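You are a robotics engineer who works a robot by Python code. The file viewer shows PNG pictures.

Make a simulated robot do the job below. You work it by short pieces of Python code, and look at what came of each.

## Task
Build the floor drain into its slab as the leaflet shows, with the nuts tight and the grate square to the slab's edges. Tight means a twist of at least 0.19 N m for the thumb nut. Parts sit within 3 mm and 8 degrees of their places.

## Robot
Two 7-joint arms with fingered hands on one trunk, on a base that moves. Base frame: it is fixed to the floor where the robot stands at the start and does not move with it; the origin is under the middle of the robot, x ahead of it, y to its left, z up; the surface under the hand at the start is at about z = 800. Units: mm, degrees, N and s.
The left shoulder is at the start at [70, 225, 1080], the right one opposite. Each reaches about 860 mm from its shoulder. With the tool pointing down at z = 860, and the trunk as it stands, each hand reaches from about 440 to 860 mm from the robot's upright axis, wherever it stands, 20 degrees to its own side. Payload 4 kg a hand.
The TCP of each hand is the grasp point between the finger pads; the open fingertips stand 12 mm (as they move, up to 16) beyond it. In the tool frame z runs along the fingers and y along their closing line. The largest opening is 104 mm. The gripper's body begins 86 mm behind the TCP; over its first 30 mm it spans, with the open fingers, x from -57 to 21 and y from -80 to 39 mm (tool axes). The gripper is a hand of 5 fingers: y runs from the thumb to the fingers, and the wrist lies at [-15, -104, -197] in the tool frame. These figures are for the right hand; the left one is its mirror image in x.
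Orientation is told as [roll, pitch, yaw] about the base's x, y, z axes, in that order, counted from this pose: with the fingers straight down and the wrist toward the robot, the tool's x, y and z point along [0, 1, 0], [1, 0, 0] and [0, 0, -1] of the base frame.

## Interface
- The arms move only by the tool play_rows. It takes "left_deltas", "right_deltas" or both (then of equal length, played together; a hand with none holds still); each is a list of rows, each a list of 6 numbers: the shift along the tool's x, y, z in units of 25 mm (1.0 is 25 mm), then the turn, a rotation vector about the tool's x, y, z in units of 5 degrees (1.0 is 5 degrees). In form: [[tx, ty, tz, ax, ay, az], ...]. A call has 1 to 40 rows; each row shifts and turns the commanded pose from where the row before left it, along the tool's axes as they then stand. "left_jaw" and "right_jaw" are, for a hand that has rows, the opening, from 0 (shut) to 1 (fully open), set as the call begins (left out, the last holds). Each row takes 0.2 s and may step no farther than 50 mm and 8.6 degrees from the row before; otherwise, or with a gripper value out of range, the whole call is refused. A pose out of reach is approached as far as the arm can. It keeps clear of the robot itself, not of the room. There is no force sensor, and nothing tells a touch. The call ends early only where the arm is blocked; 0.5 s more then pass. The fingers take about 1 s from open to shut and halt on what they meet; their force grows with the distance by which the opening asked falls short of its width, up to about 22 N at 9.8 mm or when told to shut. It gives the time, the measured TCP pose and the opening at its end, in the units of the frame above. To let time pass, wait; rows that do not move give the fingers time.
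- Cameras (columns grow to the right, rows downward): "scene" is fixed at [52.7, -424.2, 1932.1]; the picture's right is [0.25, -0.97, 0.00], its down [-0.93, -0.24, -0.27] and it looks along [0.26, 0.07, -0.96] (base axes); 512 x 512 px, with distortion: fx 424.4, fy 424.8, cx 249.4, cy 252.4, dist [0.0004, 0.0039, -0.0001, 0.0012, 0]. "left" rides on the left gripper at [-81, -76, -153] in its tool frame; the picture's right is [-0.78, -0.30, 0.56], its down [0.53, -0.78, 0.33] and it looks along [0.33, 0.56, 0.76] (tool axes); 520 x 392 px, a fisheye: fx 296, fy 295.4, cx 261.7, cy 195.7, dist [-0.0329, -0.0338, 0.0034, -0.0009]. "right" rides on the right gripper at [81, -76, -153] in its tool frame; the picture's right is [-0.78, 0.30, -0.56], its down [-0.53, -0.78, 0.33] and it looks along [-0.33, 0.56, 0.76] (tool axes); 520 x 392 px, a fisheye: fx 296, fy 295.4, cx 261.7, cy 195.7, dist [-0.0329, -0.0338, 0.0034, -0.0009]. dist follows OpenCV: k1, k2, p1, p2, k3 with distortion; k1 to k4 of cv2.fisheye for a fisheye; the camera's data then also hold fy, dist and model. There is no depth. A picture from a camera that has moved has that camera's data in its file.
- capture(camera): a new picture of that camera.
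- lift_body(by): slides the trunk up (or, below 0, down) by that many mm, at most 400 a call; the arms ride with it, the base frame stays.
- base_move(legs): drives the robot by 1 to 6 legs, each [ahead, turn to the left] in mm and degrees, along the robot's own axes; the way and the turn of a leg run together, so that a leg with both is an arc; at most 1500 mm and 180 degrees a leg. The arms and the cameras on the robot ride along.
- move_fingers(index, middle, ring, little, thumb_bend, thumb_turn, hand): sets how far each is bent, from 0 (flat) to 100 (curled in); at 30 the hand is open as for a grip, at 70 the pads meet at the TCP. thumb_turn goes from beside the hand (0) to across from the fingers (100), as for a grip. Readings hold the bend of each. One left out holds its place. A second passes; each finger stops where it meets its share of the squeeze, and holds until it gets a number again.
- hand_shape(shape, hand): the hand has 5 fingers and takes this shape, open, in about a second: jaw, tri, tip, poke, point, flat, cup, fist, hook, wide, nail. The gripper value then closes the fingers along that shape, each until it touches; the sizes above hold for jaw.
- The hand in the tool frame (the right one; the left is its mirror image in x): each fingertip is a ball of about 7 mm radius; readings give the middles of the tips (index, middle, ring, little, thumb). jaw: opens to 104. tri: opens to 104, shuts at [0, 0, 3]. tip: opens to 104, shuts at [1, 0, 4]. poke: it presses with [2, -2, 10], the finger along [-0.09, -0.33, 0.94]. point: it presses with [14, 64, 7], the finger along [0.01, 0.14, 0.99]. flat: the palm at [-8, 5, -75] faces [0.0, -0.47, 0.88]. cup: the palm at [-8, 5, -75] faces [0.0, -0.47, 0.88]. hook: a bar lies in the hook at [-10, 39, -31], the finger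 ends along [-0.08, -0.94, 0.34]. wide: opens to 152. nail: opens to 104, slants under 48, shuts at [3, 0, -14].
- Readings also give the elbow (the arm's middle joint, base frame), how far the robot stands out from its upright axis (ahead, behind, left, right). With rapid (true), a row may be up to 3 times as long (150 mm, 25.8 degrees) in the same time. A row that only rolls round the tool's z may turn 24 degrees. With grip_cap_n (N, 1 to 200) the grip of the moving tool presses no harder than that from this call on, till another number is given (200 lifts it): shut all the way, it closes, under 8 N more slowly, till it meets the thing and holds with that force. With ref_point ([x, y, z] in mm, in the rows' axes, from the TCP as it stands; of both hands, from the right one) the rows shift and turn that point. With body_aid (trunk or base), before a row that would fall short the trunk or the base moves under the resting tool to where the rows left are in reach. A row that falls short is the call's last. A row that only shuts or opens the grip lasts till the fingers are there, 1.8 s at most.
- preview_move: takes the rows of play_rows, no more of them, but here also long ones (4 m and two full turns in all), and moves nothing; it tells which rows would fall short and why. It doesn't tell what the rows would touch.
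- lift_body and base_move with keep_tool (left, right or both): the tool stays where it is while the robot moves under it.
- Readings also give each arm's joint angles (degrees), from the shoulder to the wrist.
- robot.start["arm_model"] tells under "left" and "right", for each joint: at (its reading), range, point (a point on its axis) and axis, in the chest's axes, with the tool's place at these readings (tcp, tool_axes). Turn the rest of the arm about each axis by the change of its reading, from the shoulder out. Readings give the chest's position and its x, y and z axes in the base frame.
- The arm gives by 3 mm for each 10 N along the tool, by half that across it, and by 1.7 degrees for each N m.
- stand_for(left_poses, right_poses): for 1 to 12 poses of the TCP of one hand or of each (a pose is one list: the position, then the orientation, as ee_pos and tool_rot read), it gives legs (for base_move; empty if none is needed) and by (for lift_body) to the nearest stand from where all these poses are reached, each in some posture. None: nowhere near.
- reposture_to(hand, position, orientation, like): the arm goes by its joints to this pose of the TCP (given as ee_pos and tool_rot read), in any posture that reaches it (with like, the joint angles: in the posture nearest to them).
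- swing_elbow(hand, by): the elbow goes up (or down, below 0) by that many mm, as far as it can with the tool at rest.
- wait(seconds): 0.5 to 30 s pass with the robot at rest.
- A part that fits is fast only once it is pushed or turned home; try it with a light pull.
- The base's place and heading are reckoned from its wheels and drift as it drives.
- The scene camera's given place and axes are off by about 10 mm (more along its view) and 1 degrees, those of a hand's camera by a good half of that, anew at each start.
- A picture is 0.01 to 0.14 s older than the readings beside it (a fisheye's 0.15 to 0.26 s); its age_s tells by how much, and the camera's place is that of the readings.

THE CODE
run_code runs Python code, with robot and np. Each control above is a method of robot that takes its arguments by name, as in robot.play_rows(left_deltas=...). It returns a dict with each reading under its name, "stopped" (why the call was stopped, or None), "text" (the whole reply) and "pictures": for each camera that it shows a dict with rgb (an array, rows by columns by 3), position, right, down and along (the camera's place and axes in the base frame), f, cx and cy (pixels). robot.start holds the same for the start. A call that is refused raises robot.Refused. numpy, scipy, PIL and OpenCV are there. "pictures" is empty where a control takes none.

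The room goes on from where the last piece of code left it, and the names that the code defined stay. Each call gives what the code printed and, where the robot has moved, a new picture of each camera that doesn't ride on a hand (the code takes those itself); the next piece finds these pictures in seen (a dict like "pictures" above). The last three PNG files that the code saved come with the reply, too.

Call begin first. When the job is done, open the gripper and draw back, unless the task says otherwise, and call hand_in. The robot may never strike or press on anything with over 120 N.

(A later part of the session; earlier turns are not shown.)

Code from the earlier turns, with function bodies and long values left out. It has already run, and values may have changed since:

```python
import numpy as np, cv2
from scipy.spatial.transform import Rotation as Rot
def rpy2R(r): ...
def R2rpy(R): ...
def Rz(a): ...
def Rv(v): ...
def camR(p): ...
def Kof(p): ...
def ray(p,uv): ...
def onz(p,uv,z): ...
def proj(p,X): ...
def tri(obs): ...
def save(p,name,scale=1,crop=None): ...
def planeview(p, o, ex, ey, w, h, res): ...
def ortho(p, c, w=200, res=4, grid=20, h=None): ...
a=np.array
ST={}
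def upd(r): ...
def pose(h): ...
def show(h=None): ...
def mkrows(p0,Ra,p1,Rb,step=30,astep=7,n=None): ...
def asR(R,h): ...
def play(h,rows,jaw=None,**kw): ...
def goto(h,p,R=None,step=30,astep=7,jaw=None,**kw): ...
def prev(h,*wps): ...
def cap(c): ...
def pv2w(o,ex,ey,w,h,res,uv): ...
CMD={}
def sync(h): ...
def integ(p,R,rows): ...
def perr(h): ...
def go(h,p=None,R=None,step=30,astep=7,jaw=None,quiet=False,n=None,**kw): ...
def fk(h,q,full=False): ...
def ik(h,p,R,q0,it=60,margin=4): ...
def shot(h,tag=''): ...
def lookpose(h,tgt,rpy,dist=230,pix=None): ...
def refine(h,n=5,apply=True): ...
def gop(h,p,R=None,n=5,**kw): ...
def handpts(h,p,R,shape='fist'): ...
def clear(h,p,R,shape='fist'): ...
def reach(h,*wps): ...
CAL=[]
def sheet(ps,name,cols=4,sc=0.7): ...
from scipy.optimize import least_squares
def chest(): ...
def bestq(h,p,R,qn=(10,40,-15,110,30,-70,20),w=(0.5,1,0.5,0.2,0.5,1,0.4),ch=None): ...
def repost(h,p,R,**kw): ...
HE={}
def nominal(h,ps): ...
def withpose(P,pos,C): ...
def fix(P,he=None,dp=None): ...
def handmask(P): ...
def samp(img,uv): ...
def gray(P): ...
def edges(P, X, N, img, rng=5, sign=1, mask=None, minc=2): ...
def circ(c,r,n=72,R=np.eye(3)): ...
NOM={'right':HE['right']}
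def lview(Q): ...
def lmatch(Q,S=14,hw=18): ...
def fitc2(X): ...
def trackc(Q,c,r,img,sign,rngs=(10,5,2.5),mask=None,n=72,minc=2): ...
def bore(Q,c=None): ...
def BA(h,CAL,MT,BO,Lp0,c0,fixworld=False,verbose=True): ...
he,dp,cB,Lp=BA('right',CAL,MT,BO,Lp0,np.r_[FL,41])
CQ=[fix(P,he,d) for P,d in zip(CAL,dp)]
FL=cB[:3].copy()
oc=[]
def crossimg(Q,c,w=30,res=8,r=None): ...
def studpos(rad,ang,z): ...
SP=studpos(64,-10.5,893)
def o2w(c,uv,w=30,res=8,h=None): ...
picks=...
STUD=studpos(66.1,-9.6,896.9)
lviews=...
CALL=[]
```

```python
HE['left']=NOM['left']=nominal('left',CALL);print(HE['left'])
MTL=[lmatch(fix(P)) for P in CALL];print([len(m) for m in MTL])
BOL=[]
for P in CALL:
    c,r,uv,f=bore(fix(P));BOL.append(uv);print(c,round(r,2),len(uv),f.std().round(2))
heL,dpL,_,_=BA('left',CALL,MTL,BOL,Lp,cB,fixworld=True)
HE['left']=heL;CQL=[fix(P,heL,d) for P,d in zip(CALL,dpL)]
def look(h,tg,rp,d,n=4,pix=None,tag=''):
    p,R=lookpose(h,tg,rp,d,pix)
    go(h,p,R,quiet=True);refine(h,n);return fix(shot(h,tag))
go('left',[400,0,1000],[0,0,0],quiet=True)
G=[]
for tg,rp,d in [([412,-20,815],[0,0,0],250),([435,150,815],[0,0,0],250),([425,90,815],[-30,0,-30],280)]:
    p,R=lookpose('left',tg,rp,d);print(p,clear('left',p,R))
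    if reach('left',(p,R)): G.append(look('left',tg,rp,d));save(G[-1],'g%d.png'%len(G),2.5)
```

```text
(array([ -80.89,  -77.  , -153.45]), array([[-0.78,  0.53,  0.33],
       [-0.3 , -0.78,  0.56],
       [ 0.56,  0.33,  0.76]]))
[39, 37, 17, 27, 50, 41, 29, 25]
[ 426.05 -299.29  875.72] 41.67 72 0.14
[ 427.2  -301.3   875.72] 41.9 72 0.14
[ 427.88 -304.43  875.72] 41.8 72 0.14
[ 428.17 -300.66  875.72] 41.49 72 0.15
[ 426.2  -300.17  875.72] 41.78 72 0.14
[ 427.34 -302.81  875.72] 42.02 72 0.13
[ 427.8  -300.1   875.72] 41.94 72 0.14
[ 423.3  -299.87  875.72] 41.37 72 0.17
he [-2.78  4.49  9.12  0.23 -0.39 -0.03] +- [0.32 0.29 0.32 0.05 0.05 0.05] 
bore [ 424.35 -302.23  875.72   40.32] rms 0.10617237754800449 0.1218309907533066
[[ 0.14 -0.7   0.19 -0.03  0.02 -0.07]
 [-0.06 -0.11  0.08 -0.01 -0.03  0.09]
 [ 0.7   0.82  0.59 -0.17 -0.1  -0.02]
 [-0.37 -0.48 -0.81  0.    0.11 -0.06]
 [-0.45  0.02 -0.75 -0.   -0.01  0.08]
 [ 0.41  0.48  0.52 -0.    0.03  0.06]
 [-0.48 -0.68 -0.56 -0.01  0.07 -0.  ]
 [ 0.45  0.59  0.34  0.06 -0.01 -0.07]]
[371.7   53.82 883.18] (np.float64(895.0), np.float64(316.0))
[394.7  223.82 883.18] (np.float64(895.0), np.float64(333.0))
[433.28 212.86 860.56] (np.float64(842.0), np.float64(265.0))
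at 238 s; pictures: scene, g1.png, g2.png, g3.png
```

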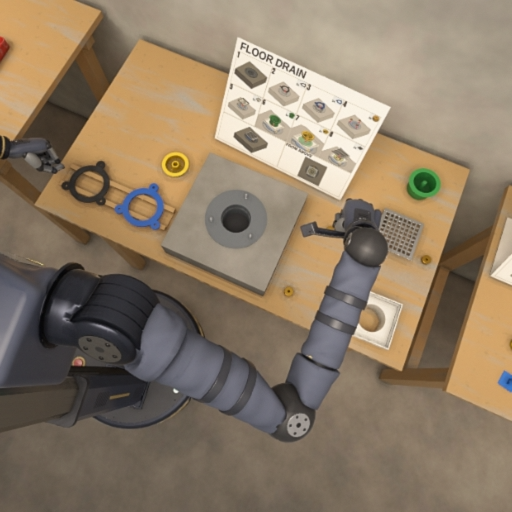

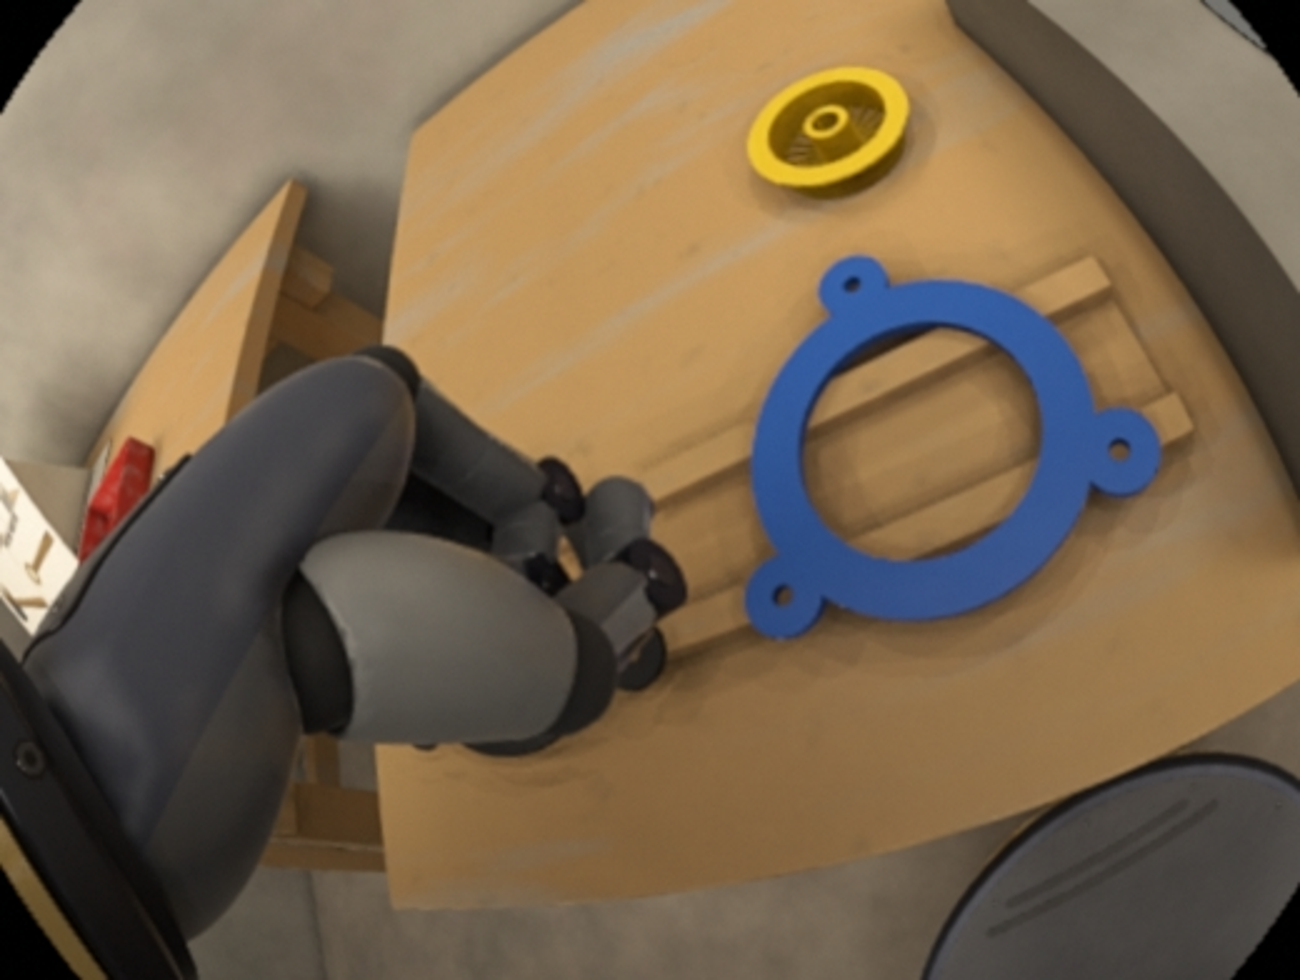

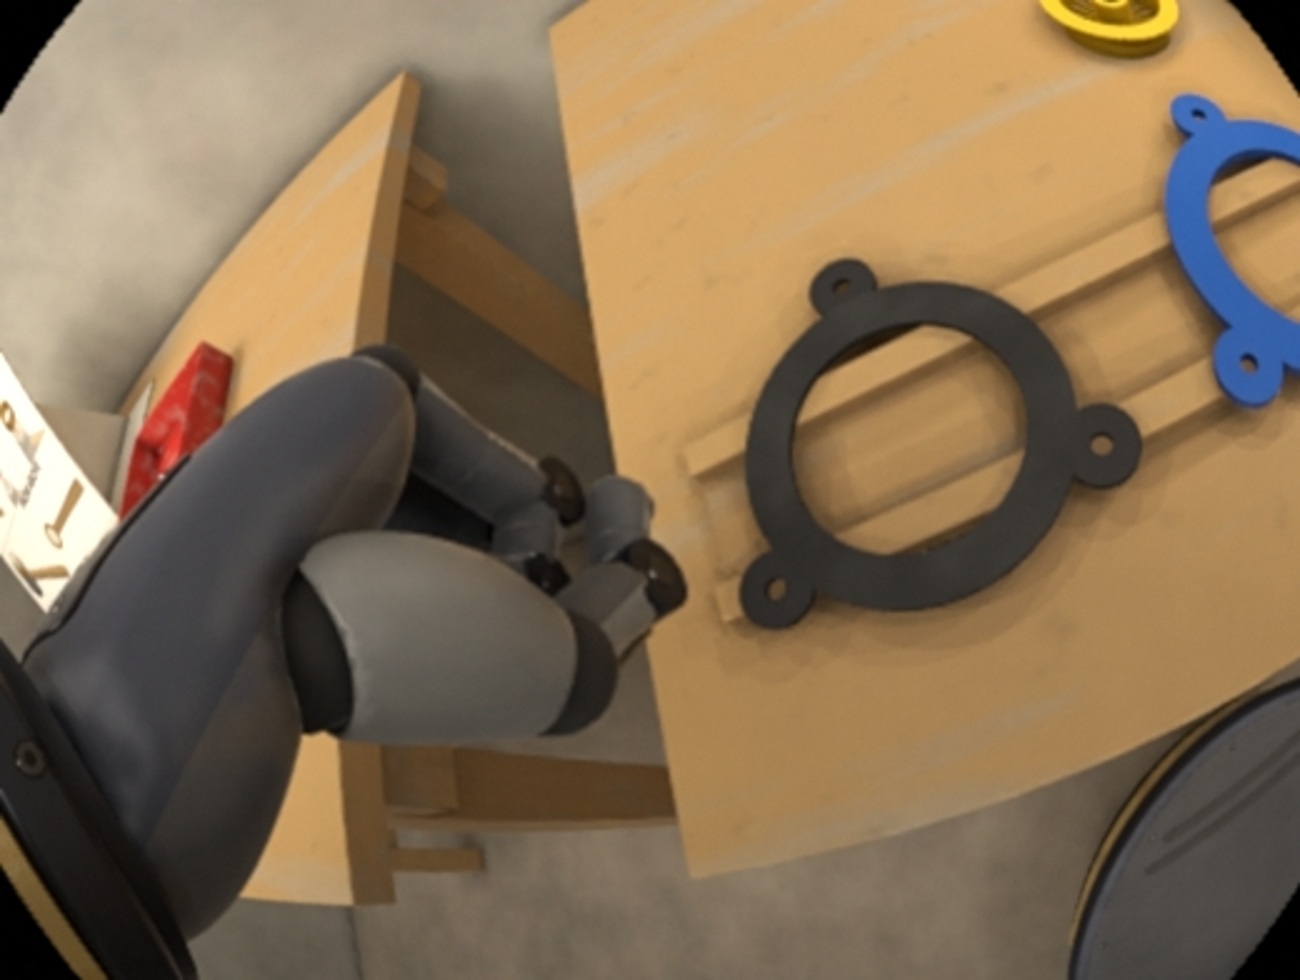

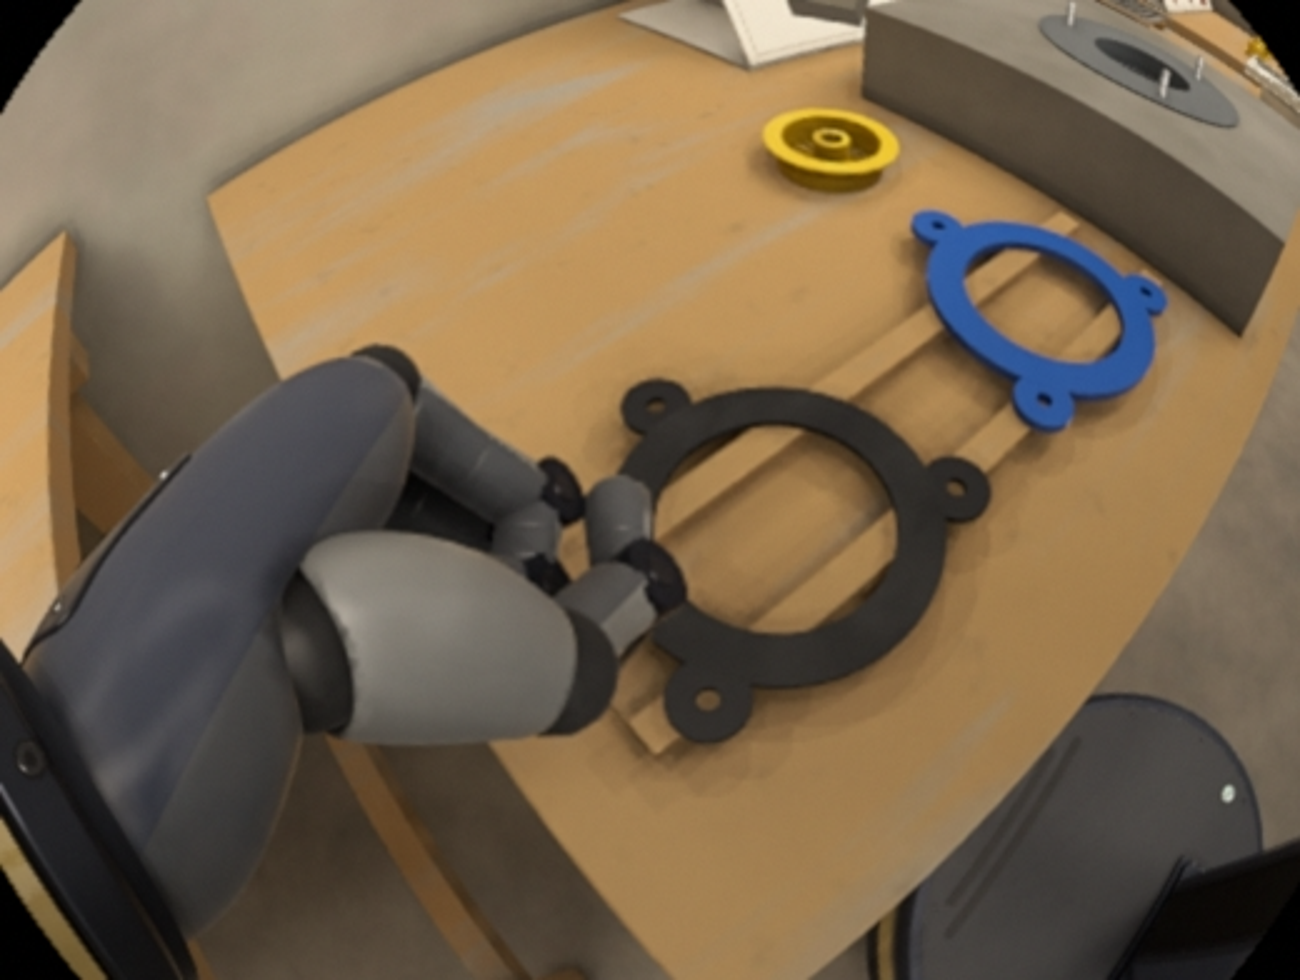

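```python
def T(*obs,s=2.5):
    X,e=tri([(Q,(a(uv)+0.5)/s-0.5) for Q,uv in obs]);return X.round(1),float(np.abs(e).max())
g1,g2,g3=G
print('blk',T((g2,(842,285)),(g3,(655,405))),T((g2,(1102,444)),(g3,(956,487))),T((g2,(776,589)),(g3,(708,699))))
print('blue',T((g1,(852,283)),(g2,(1198,114)),(g3,(938,225))),T((g1,(1119,449)),(g3,(1147,291))),T((g1,(783,596)),(g2,(1249,363)),(g3,(1045,399))))
print('yellow hub',T((g1,(825,121)),(g3,(831,138))))
print('table corner',T((g1,(414,131)),(g2,(550,32)),(g3,(208,200))),T((g1,(393,908)),(g2,(692,877))))
print('rail',T((g2,(726,621)),(g3,(657,755))),T((g1,(1092,256)),(g3,(1064,213))))
print('slab bottom',onz(g3,a([1242,335])/2.5,800),onz(g3,a([863,95])/2.5,800))
save(ortho(g2,[435,150,818],170,5,10),'a.png');save(ortho(g1,[410,-25,820],170,5,10),'b.png')
```

```text
blk (array([505.6, 129.8, 815.4]), 0.1) (array([397.1,  90.2, 815.8]), 0.1) (array([416.5, 203.5, 815.6]), 0.3)
blue (array([475. , -41.9, 820. ]), 1.1) (array([367.7, -81.1, 821.3]), 1.4) (array([386.8,  30.9, 819.9]), 0.9)
yellow hub (array([561.4, -79.2, 820.8]), 0.6)
table corner (array([970.7, 171.8, 796.3]), 1.3) (array([341.3, 277.3, 800.5]), 0.3)
rail (array([417.4, 225.7, 811.2]), 0.1) (array([ 429. , -118.6,  816.7]), 1.7)
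slab bottom [ 299.5  -135.79  800.  ] [ 597.34 -185.06  800.  ]
at 238 s; pictures: a.png, b.png
```

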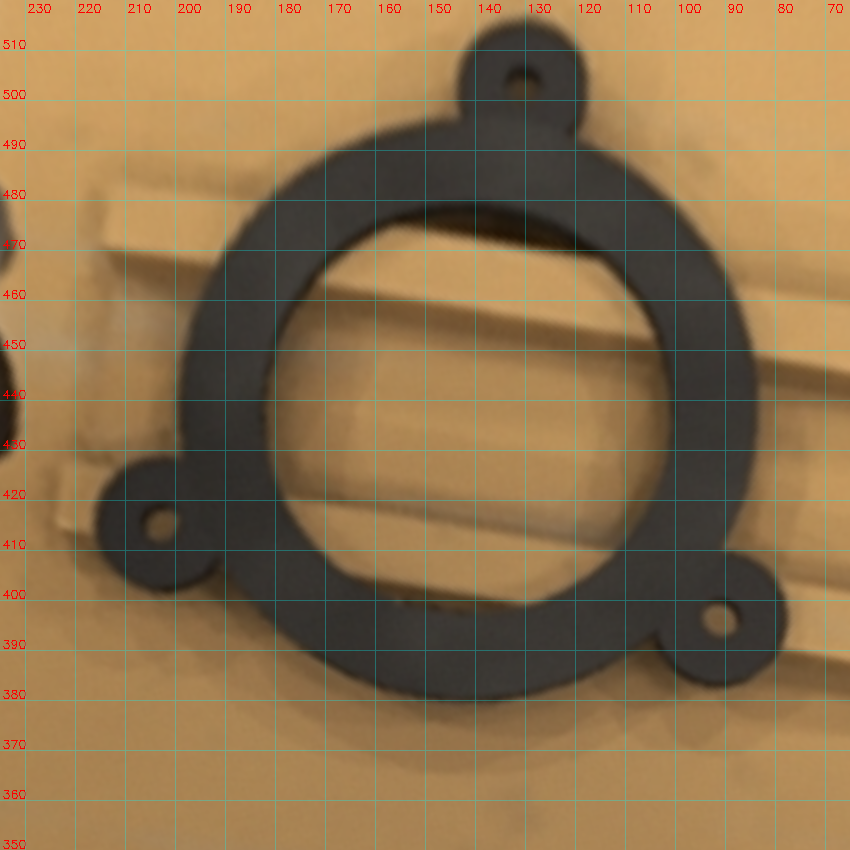

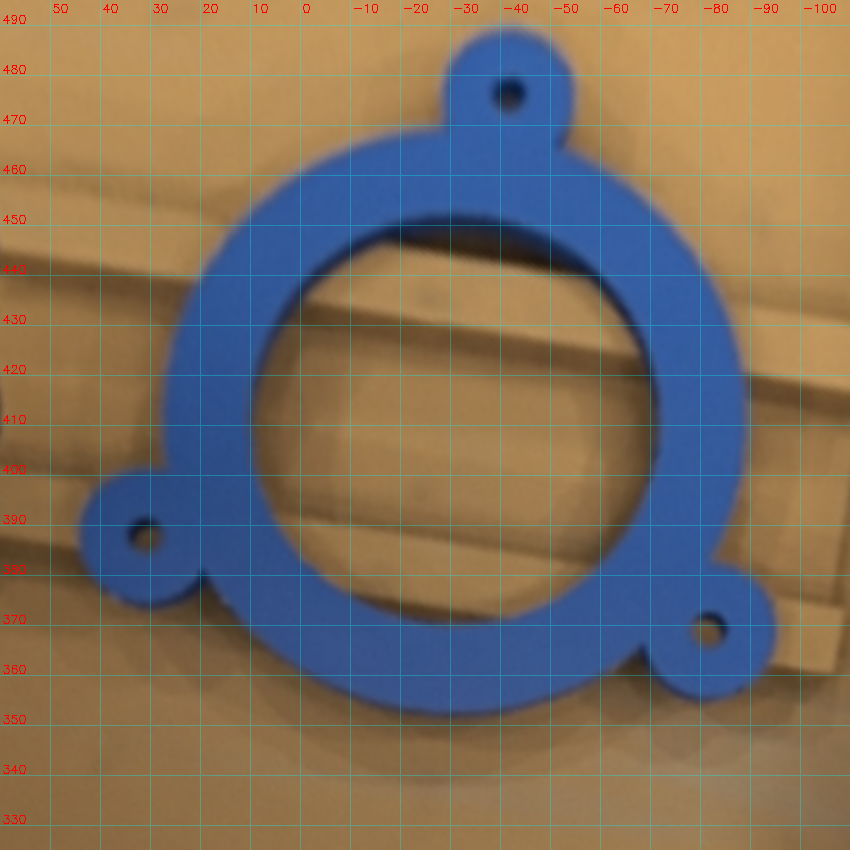

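```python
go('left',[430,210,960],quiet=True)
pr=a([430,-300,1000.])
go('right',pr,[0,0,0],quiet=True);refine('right',4)
p,R=lookpose('left',pr+a([0,0,20]),[-50,0,-25],330,pix=(0.25,-0.1));print(p,clear('left',p,R),bestq('left',p,R),p+R@HE['left'][0])
if reach('left',(p,R)):
    go('left',p,R,quiet=True);refine('left',4)
    upd(robot.hand_shape(shape='wide',hand='right'));print(ST['right_grip_width'],ST['right_bend'],ST['right_fingertips'])
    ims=[fix(shot('left'))]
    for j in [0.85,0.76,0.68]:
        go('right',jaw=j,n=3,quiet=True);print(j,ST['right_grip_width'],ST['right_bend'],ST['right_fingertips'])
        ims.append(fix(shot('left')))
    save(ims[2],'a.png',2.5);save(cap('right'),'b.png',2)
```

```text
[ 391.21 -139.09 1056.94] (np.float64(1020.0), np.float64(315.0)) (array([ 23.72,  13.14, -48.26, 114.97,  41.05, -60.43,  51.87]), np.float64(0.003917832495473824)) [ 349.48  -56.99 1213.81]
125.8 [17.0, 21.0, 19.0, 18.0, 0.0, 82.0] [[5.8, 80.6, -12.4], [-11.3, 75.7, -8.8], [-29.1, 75.5, -12.4], [-46.0, 66.8, -26.7], [2.1, -79.9, -11.2]]
0.85 128.1 [23.0, 23.0, 21.0, 14.0, 0.0, 100.0] [[6.2, 71.7, -4.8], [-10.5, 71.0, -3.0], [-27.0, 73.2, -8.0], [-42.3, 69.9, -27.8], [-0.8, -70.8, -5.6]]
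0.76 114.3 [27.0, 27.0, 26.0, 22.0, 16.0, 98.0] [[6.5, 64.7, -0.2], [-11.4, 65.1, 1.2], [-27.7, 65.9, -3.0], [-43.3, 62.3, -22.9], [-0.6, -62.5, -0.9]]
0.68 104.4 [31.0, 30.0, 30.0, 31.0, 30.0, 97.0] [[6.7, 57.9, 3.1], [-11.4, 59.1, 4.2], [-27.7, 59.8, -0.4], [-42.8, 57.1, -18.0], [0.4, -58.7, 1.8]]
at 257 s; pictures: scene, a.png, b.png
```

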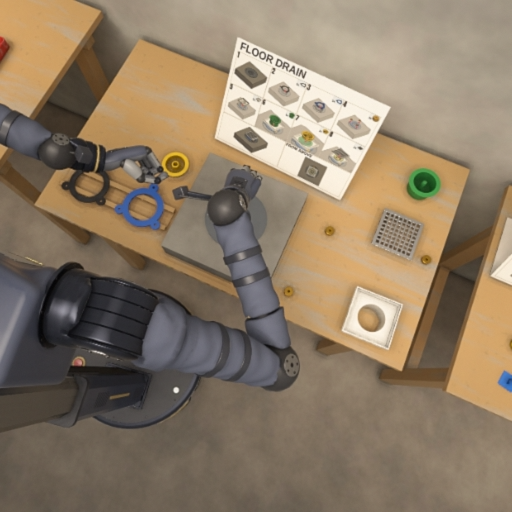

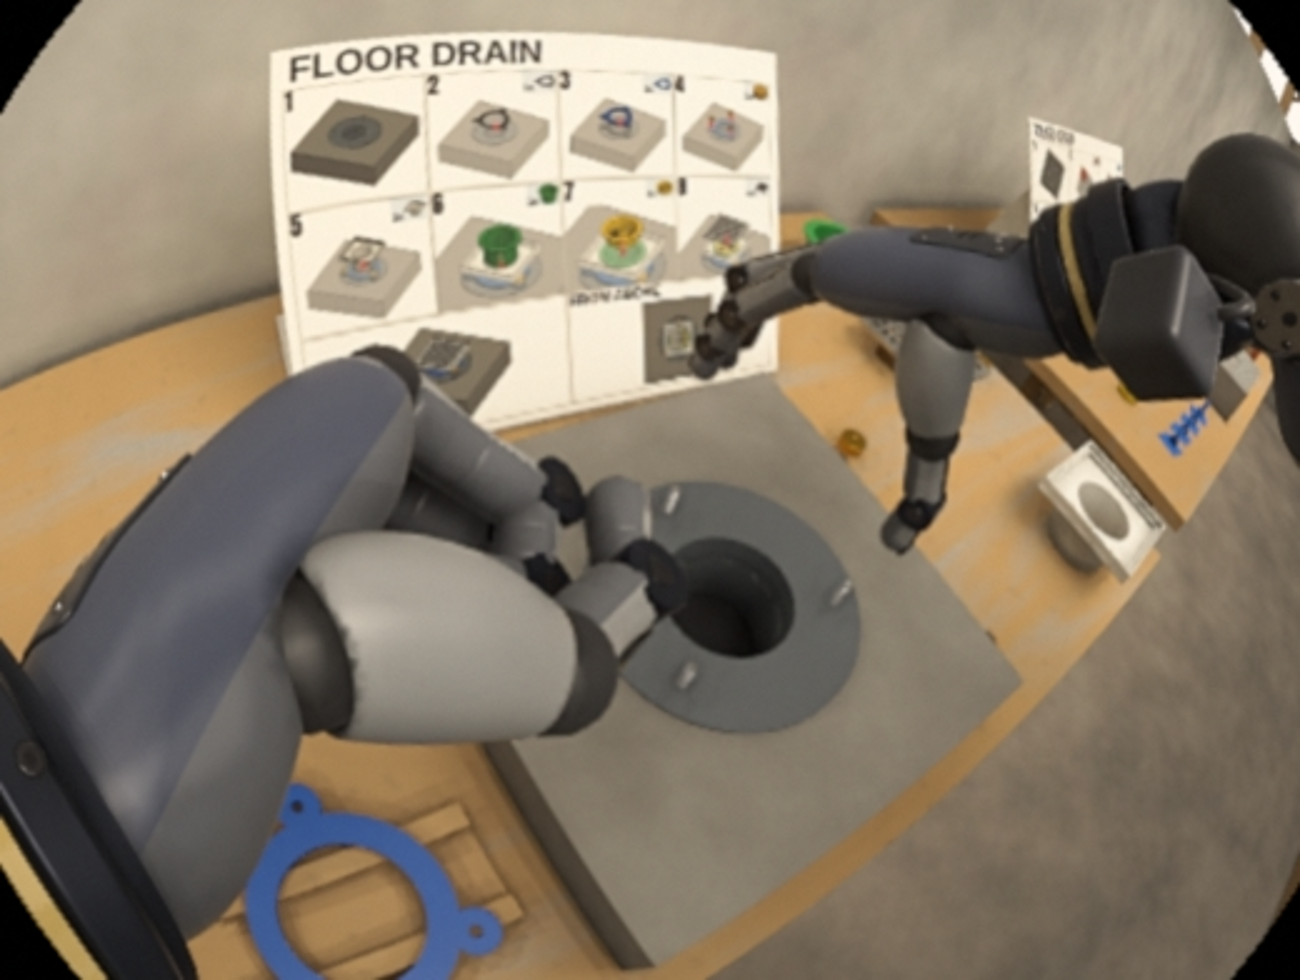

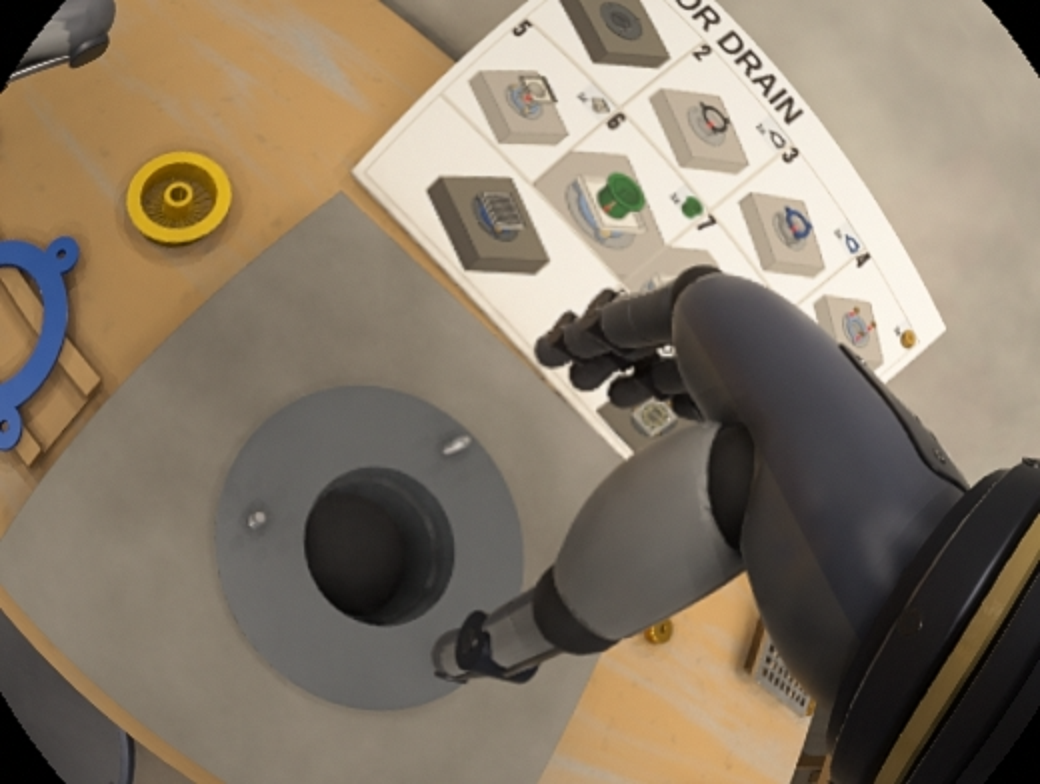

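```python
def mf(h,**k):
    r=upd(robot.move_fingers(hand=h,**k));print(ST[h+'_shape'],ST[h+'_grip_width'],ST[h+'_bend'],ST[h+'_fingertips']);return r
mf('right',index=21,middle=21,ring=5,little=5,thumb_bend=0,thumb_turn=100)
mf('right',index=27,middle=27,thumb_bend=15)
mf('right',index=33,middle=33,thumb_bend=30)
mf('right',index=21,middle=21,thumb_bend=0)
for h,ps in [('right',25),('right',-39.6),('left',-44)]:
    for p in ([440,141,812],[410,-31,815],[424,-302,885],[424,-302,950]):
        print(h,ps,p,bestq(h,p,rpy2R([0,0,ps])))
```

```text
fingers 135.4 [20.0, 21.0, 5.0, 7.0, 0.0, 96.0] [[7.0, 72.5, -2.9], [-11.5, 75.5, 0.7], [-31.3, 92.4, -18.2], [-51.2, 71.3, -31.4], [1.5, -77.9, -7.3]]
fingers 118.0 [28.0, 27.0, 5.0, 4.0, 13.0, 98.0] [[5.8, 61.6, 0.9], [-10.5, 63.8, 3.1], [-31.3, 92.4, -18.2], [-51.5, 72.6, -31.9], [0.8, -71.0, -3.2]]
fingers 99.6 [34.0, 33.0, 5.0, 0.0, 34.0, 97.0] [[5.8, 55.1, 4.0], [-10.9, 54.7, 4.2], [-31.3, 92.4, -18.2], [-51.5, 75.9, -34.9], [-0.1, -58.8, 2.6]]
fingers 134.2 [20.0, 21.0, 5.0, 4.0, 3.0, 95.0] [[7.3, 72.2, -2.1], [-10.6, 74.9, 0.6], [-31.3, 92.4, -18.2], [-50.8, 73.2, -32.3], [2.2, -77.1, -6.7]]
right 25 [440, 141, 812] (array([ 23.13,  -2.94, -65.28,  76.29,  -5.57, -60.98,  45.17]), np.float64(0.0036366218717243525))
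right 25 [410, -31, 815] (array([  8.01,  21.09, -51.15, 103.13,   0.71, -58.97,  32.17]), np.float64(0.0030049843640318))
right 25 [424, -302, 885] (array([-12.54,  38.05,  -1.64, 112.59,  43.75, -58.16, -11.78]), np.float64(0.0035781838617075404))
right 25 [424, -302, 950] (array([-10.87,  42.62,   1.91, 120.96,  47.08, -66.42,  -5.68]), np.float64(0.0008539281859222932))
right -39.6 [440, 141, 812] (array([ 40.88, -15.  , -90.  ,  58.64,   9.93, -92.8 , 120.81]), np.float64(17.320559626386167))
right -39.6 [410, -31, 815] (array([ 11.19,   4.12, -56.31,  91.22, -25.47, -96.82,  92.42]), np.float64(0.00716614525583872))
right -39.6 [424, -302, 885] (array([ -4.29,  34.13, -21.46, 118.02,  -5.1 , -86.15,  70.62]), np.float64(0.003876053500475304))
right -39.6 [424, -302, 950] (array([  0.16,  37.4 , -19.93, 126.74,   0.75, -97.03,  69.05]), np.float64(0.005294844690864065))
left -44 [440, 141, 812] (array([  3.81,  29.13, -30.51,  99.47,  36.7 , -51.63, -16.4 ]), np.float64(0.003440637574152928))
left -44 [410, -31, 815] (array([ 11.31,  14.11, -51.06,  96.58,  12.5 , -56.01,   8.55]), np.float64(0.0021933786890378465))
left -44 [424, -302, 885] (array([ 48.31, -15.  , -90.  ,  65.71,  20.75, -51.83,  49.89]), np.float64(25.771523106724))
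left -44 [424, -302, 950] (array([ 56.63, -15.  , -90.  ,  72.67,  28.06, -59.17,  52.08]), np.float64(20.95958453736113))
at 262 s; pictures: scene
```

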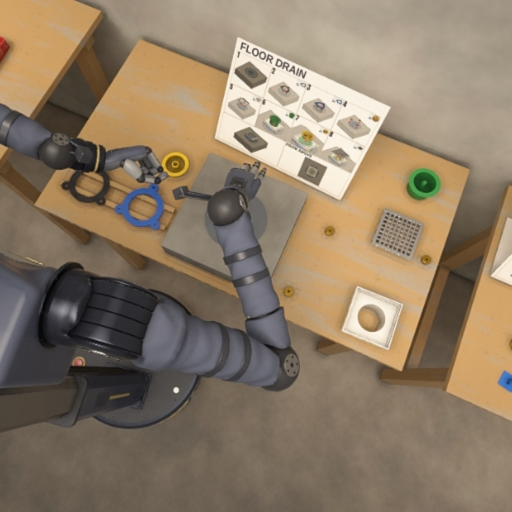

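```python
lib9=r'''
def ringmodel(ri=41,ro=58,re=13,rb=66,holes=0):
    X=[];N=[]
    x,n=circ([0,0,0],ri,60);X.append(x);N.append(-n)
    x,n=circ([0,0,0],ro,90);an=(np.degrees(np.arctan2(x[:,1],x[:,0]))+60)%120-60;k=np.abs(an)>16;X.append(x[k]);N.append(n[k])
    for j in range(3):
        c=Rz(120*j)@np.array([rb,0,0]);x,n=circ(c,re,32);k=np.linalg.norm(x,axis=1)>ro+4;X.append(x[k]);N.append(n[k])
        if holes:
            x,n=circ(c,holes,12);X.append(x);N.append(-n)
    return np.vstack(X),np.vstack(N)
def fitmodel(Qs,X,N,c,R,imgf,th=0,dof=(0,1,2,3,4,5),rngs=(6,3,2,1.5),minc=4,sign=1,masks=None,prior=None,draw=None,sc=3):
    # silhouette fit of a flat part of thickness th (top face at z=0); N outward normals
    c=np.array(c,float);R=R.copy();dof=list(dof)
    for g in rngs:
        obs=[]
        for qi,Q in enumerate(Qs):
            Xw=c+X@R.T;Nw=N@R.T
            side=((Q['position']-Xw)*Nw).sum(1)>0
            Xs=X-np.outer(side*th,[0,0,1]);Xw=c+Xs@R.T
            uv,ok=edges(Q,Xw,Nw,imgf(Q),g,sign,None if masks is None else masks[qi],minc)
            u=proj(Q,Xw[ok]);tt=proj(Q,Xw[ok]+np.cross(R[:,2],Nw[ok])*.3)-u;nn=np.c_[-tt[:,1],tt[:,0]];nn/=np.linalg.norm(nn,axis=1,keepdims=True)
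            obs.append((Q,Xs[ok],uv,nn))
        def up(x):
            v=np.zeros(6);v[dof]=x;return c+v[:3],Rv(v[3:])@R
        def f(x):
            cc,RR=up(x);return np.concatenate([((proj(Q,cc+Xs@RR.T)-uv)*nn).sum(1) for Q,Xs,uv,nn in obs])
        s=least_squares(f,np.zeros(len(dof)),loss='cauchy',f_scale=max(0.3,g/5));c,R=up(s.x)
    info=dict(n=len(s.fun),inl=int((np.abs(s.fun)<0.7).sum()),mad=round(float(np.median(np.abs(s.fun))),2))
    if draw:
        ims=[]
        for Q,Xs,uv,nn in obs:
            u=proj(Q,c+X@R.T);im=cv2.resize(Q['rgb'],None,fx=sc,fy=sc,interpolation=cv2.INTER_CUBIC)
            for p in u: cv2.circle(im,tuple(int(round(v)) for v in (p+.5)*sc-.5),1,(0,255,0),-1)
            m=(u.mean(0)*sc).astype(int);w=350;im=np.pad(im,((w,w),(w,w),(0,0)));m=np.clip(m,0,[519*sc,391*sc]);ims.append(im[m[1]:m[1]+2*w,m[0]:m[0]+2*w])
        save(np.hstack(ims),draw)
    return c,R,info
def eul(R): return Rot.from_matrix(R).as_euler('xyz',degrees=True)
def redch(Q): return Q['rgb'][...,0].astype(float)
def rmb(Q): return Q['rgb'][...,0].astype(float)-Q['rgb'][...,2].astype(float)
def snap(h,tag=''): return fix(shot(h,tag))
'''
open('lib9.py','w').write(lib9); exec(lib9)
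RX,RN=ringmodel()
gc,gR,info=fitmodel([g2,g3],RX,RN,[439.7,141.2,815.6],Rz(-9.8),redch,3,masks=[handmask(g2)]*2);print(gc,eul(gR),info)
bc,bR,info=fitmodel([g1,g2,g3],RX,RN,[410,-31,819.5],Rz(-9.8),rmb,6,masks=[handmask(g2)]*3,draw='a.png');print(bc,eul(bR),info)
go('left',[430,100,1100],[-20,0,-20],quiet=True)
pl,Rl=a([470,350,980.]),rpy2R([-15,0,-30]);print(reach('left',(pl,Rl)));go('left',pl,Rl,quiet=True);refine('left',4)
pg=gc+Rz(25)@a([0,1.5,0]);pg[2]=870
print(reach('right',([430,-100,980],[0,0,25]),([pg[0],pg[1],950],None),([pg[0],pg[1],812],None)))
```

```text
[438.85 141.69 817.27] [-0.22 -0.41 -9.7 ] {'n': 270, 'inl': 254, 'mad': 0.23}
[410.62 -31.17 821.11] [ 0.73  0.26 -9.18] {'n': 243, 'inl': 221, 'mad': 0.27}
True
True
at 269 s; pictures: scene
```

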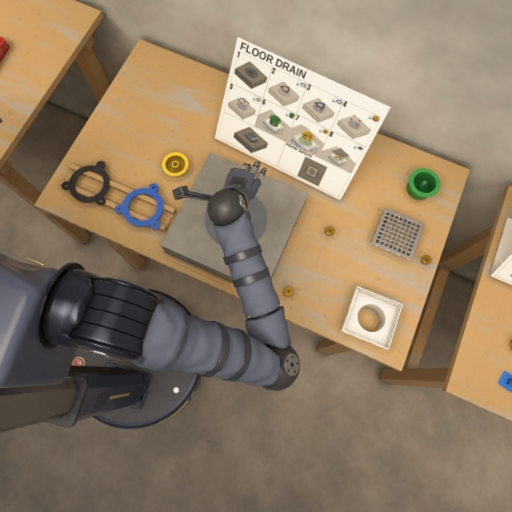

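```python
go('right',[430,-100,980],[0,0,25],quiet=True);go('right',[pg[0],pg[1],950],quiet=True);gop('right',[pg[0],pg[1],865]);show('right')
Q1=snap('right');Q2=snap('left')
c1,R1,info=fitmodel([Q1],RX,RN,gc,Rz(-9.7),redch,3,dof=(0,1,2,5),draw='c.png');print(c1,eul(R1),info)
c1,R1,info=fitmodel([Q1,Q2,g2,g3],RX,RN,gc,Rz(-9.7),redch,3,dof=(0,1,2,5));print(c1,eul(R1),info)
save(Q1,'a.png',2);save(Q2,'b.png',2)
```

```text
right [438.4, 143.0, 864.9] [-0.1, 0.2, 24.7] w 134.2 J [27.8, -1.1, -67.9, 85.6, -0.9, -70.8, 47.1] elb [229.1, -199.8, 1041.3] t 279.7
[437.06 141.67 817.1 ] [ 0.    0.   -9.75] {'n': 132, 'inl': 129, 'mad': 0.16}
[439.   141.53 817.49] [ 0.    0.   -9.53] {'n': 423, 'inl': 387, 'mad': 0.23}
at 280 s; pictures: scene, c.png, a.png, b.png
```

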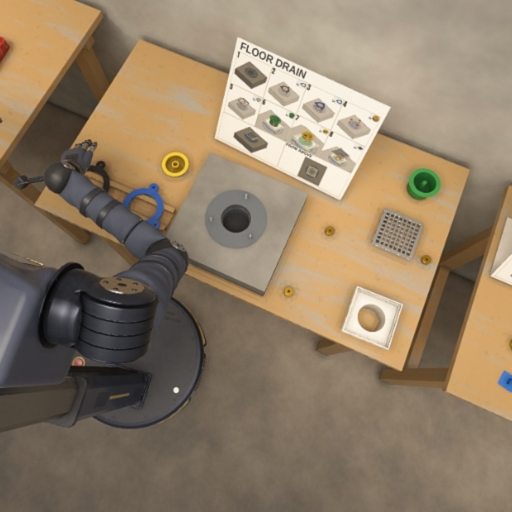

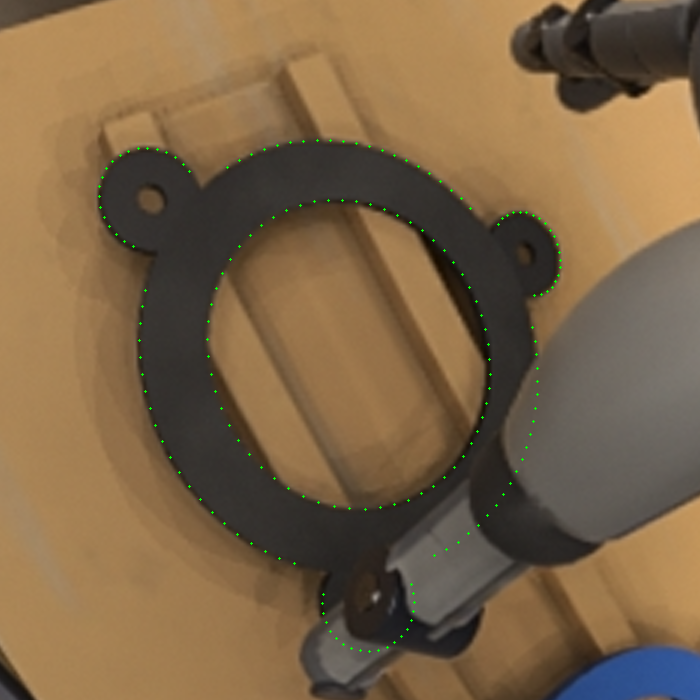

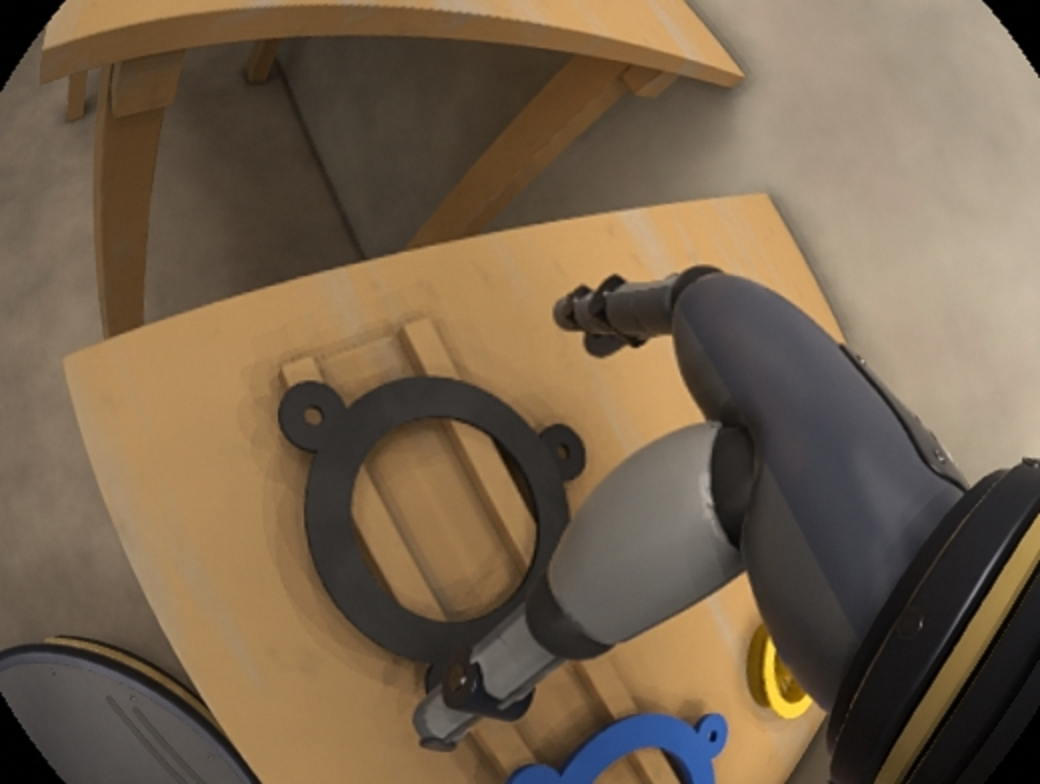

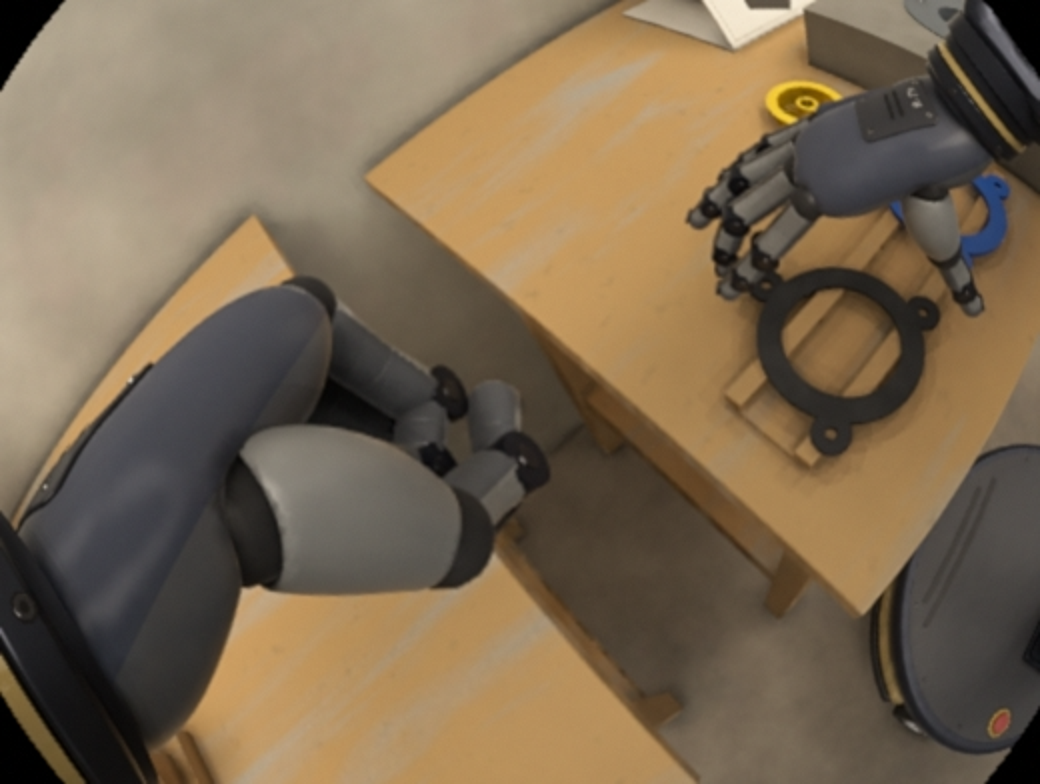

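```python
gc=a([438,141.6,817.1])
pg=gc+Rz(25)@a([0,1.5,0]);pg[2]=813
gop('right',pg+a([0,0,22]),[0,0,25],n=4)
go('right',pg,step=8);print(perr('right'))
Q1=snap('right');Q2=snap('left')
c1,R1,info=fitmodel([Q1],RX,RN,gc,Rz(-9.7),redch,3,dof=(0,1,2,5),draw='c.png');print(c1,eul(R1),info)
def tips(h): 
    p,R=CMD[h];return p+a(ST[h+'_fingertips'])@R.T
print(tips('right'))
save(Q1,'a.png',2);save(Q2,'b.png',4,(300,60,520,260))
```

```text
(array([-0.97, -1.36,  0.1 ]), array([ 0.04, -0.31,  0.1 ]))
[438.72 142.33 817.01] [ 0.    0.   -9.69] {'n': 109, 'inl': 104, 'mad': 0.17}
[[499.72 180.09 815.1 ]
 [509.73 165.01 812.4 ]
 [534.34 153.64 831.2 ]
 [525.52 127.35 845.7 ]
 [366.23 111.89 820.6 ]]
at 285 s; pictures: scene, c.png, a.png, b.png
```

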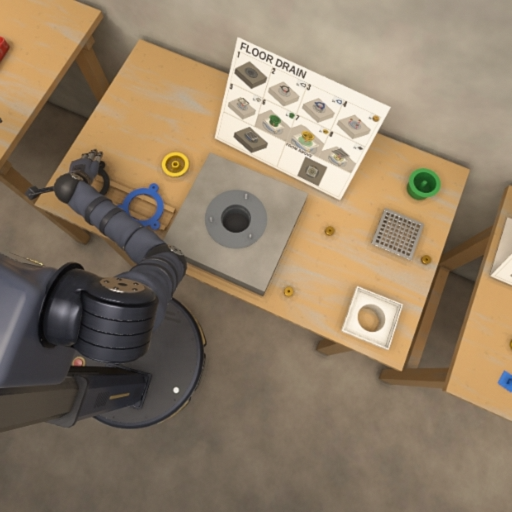

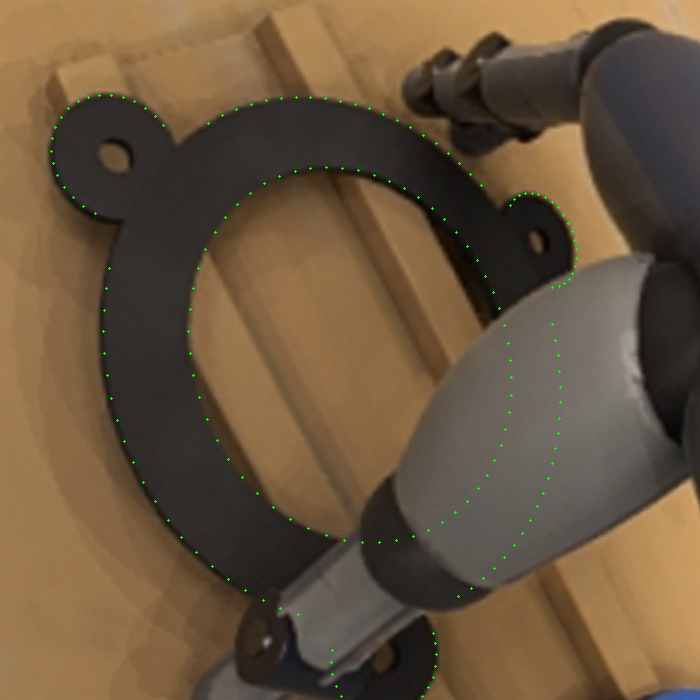

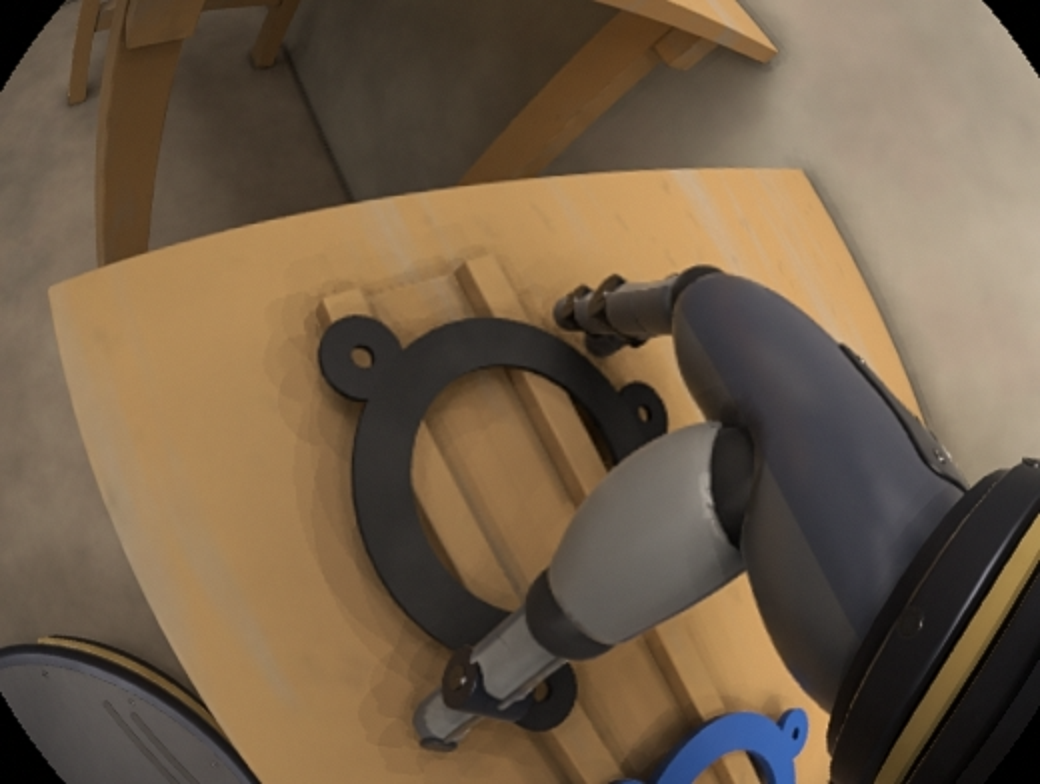

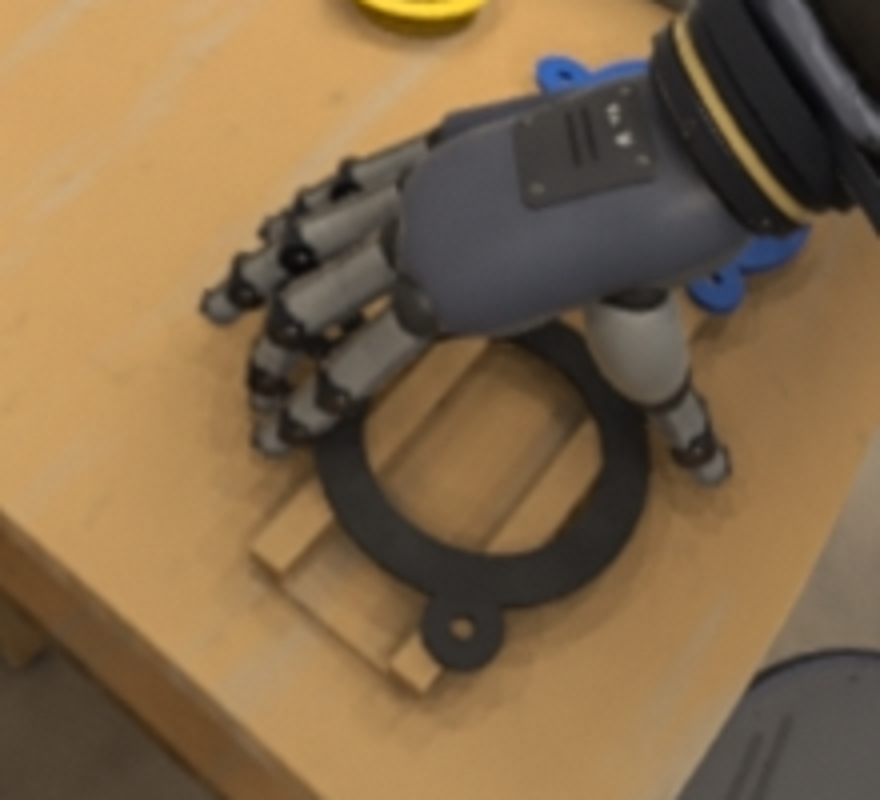

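```python
go('right',pg-a([0,0,0.7]),grip_cap_n=12)
mf('right',index=23,middle=24,thumb_bend=14)
mf('right',index=36,middle=36,thumb_bend=36)
upd(robot.wait(seconds=0.7));print(ST['right_grip_width'],ST['right_bend'],ST['right_fingertips'])
Q1=snap('right');Q2=snap('left')
c1,R1,info=fitmodel([Q1],RX,RN,gc,Rz(-9.7),redch,3,draw='c.png');print(c1,eul(R1),info)
save(Q2,'b.png',4,(300,60,520,260))
```

```text
fingers 122.2 [26.0, 24.0, 5.0, 5.0, 17.0, 96.0] [[6.6, 65.3, 0.0], [-10.8, 70.0, 1.8], [-31.3, 92.4, -18.2], [-51.4, 73.3, -32.7], [0.9, -72.5, -3.3]]
fingers 113.6 [27.0, 30.0, 5.0, 5.0, 5.0, 100.0] [[7.1, 62.9, 1.2], [-10.2, 58.6, 4.8], [-31.3, 92.4, -18.2], [-51.4, 73.3, -32.7], [-0.7, -66.4, -1.4]]
114.1 [27.0, 30.0, 5.0, 5.0, 5.0, 100.0] [[7.1, 62.9, 1.2], [-10.2, 58.6, 4.8], [-31.3, 92.4, -18.2], [-51.4, 73.3, -32.7], [-0.7, -66.4, -1.4]]
[436.54 140.12 817.58] [ 0.11  0.52 -9.03] {'n': 115, 'inl': 112, 'mad': 0.15}
at 289 s; pictures: scene, c.png, b.png
```

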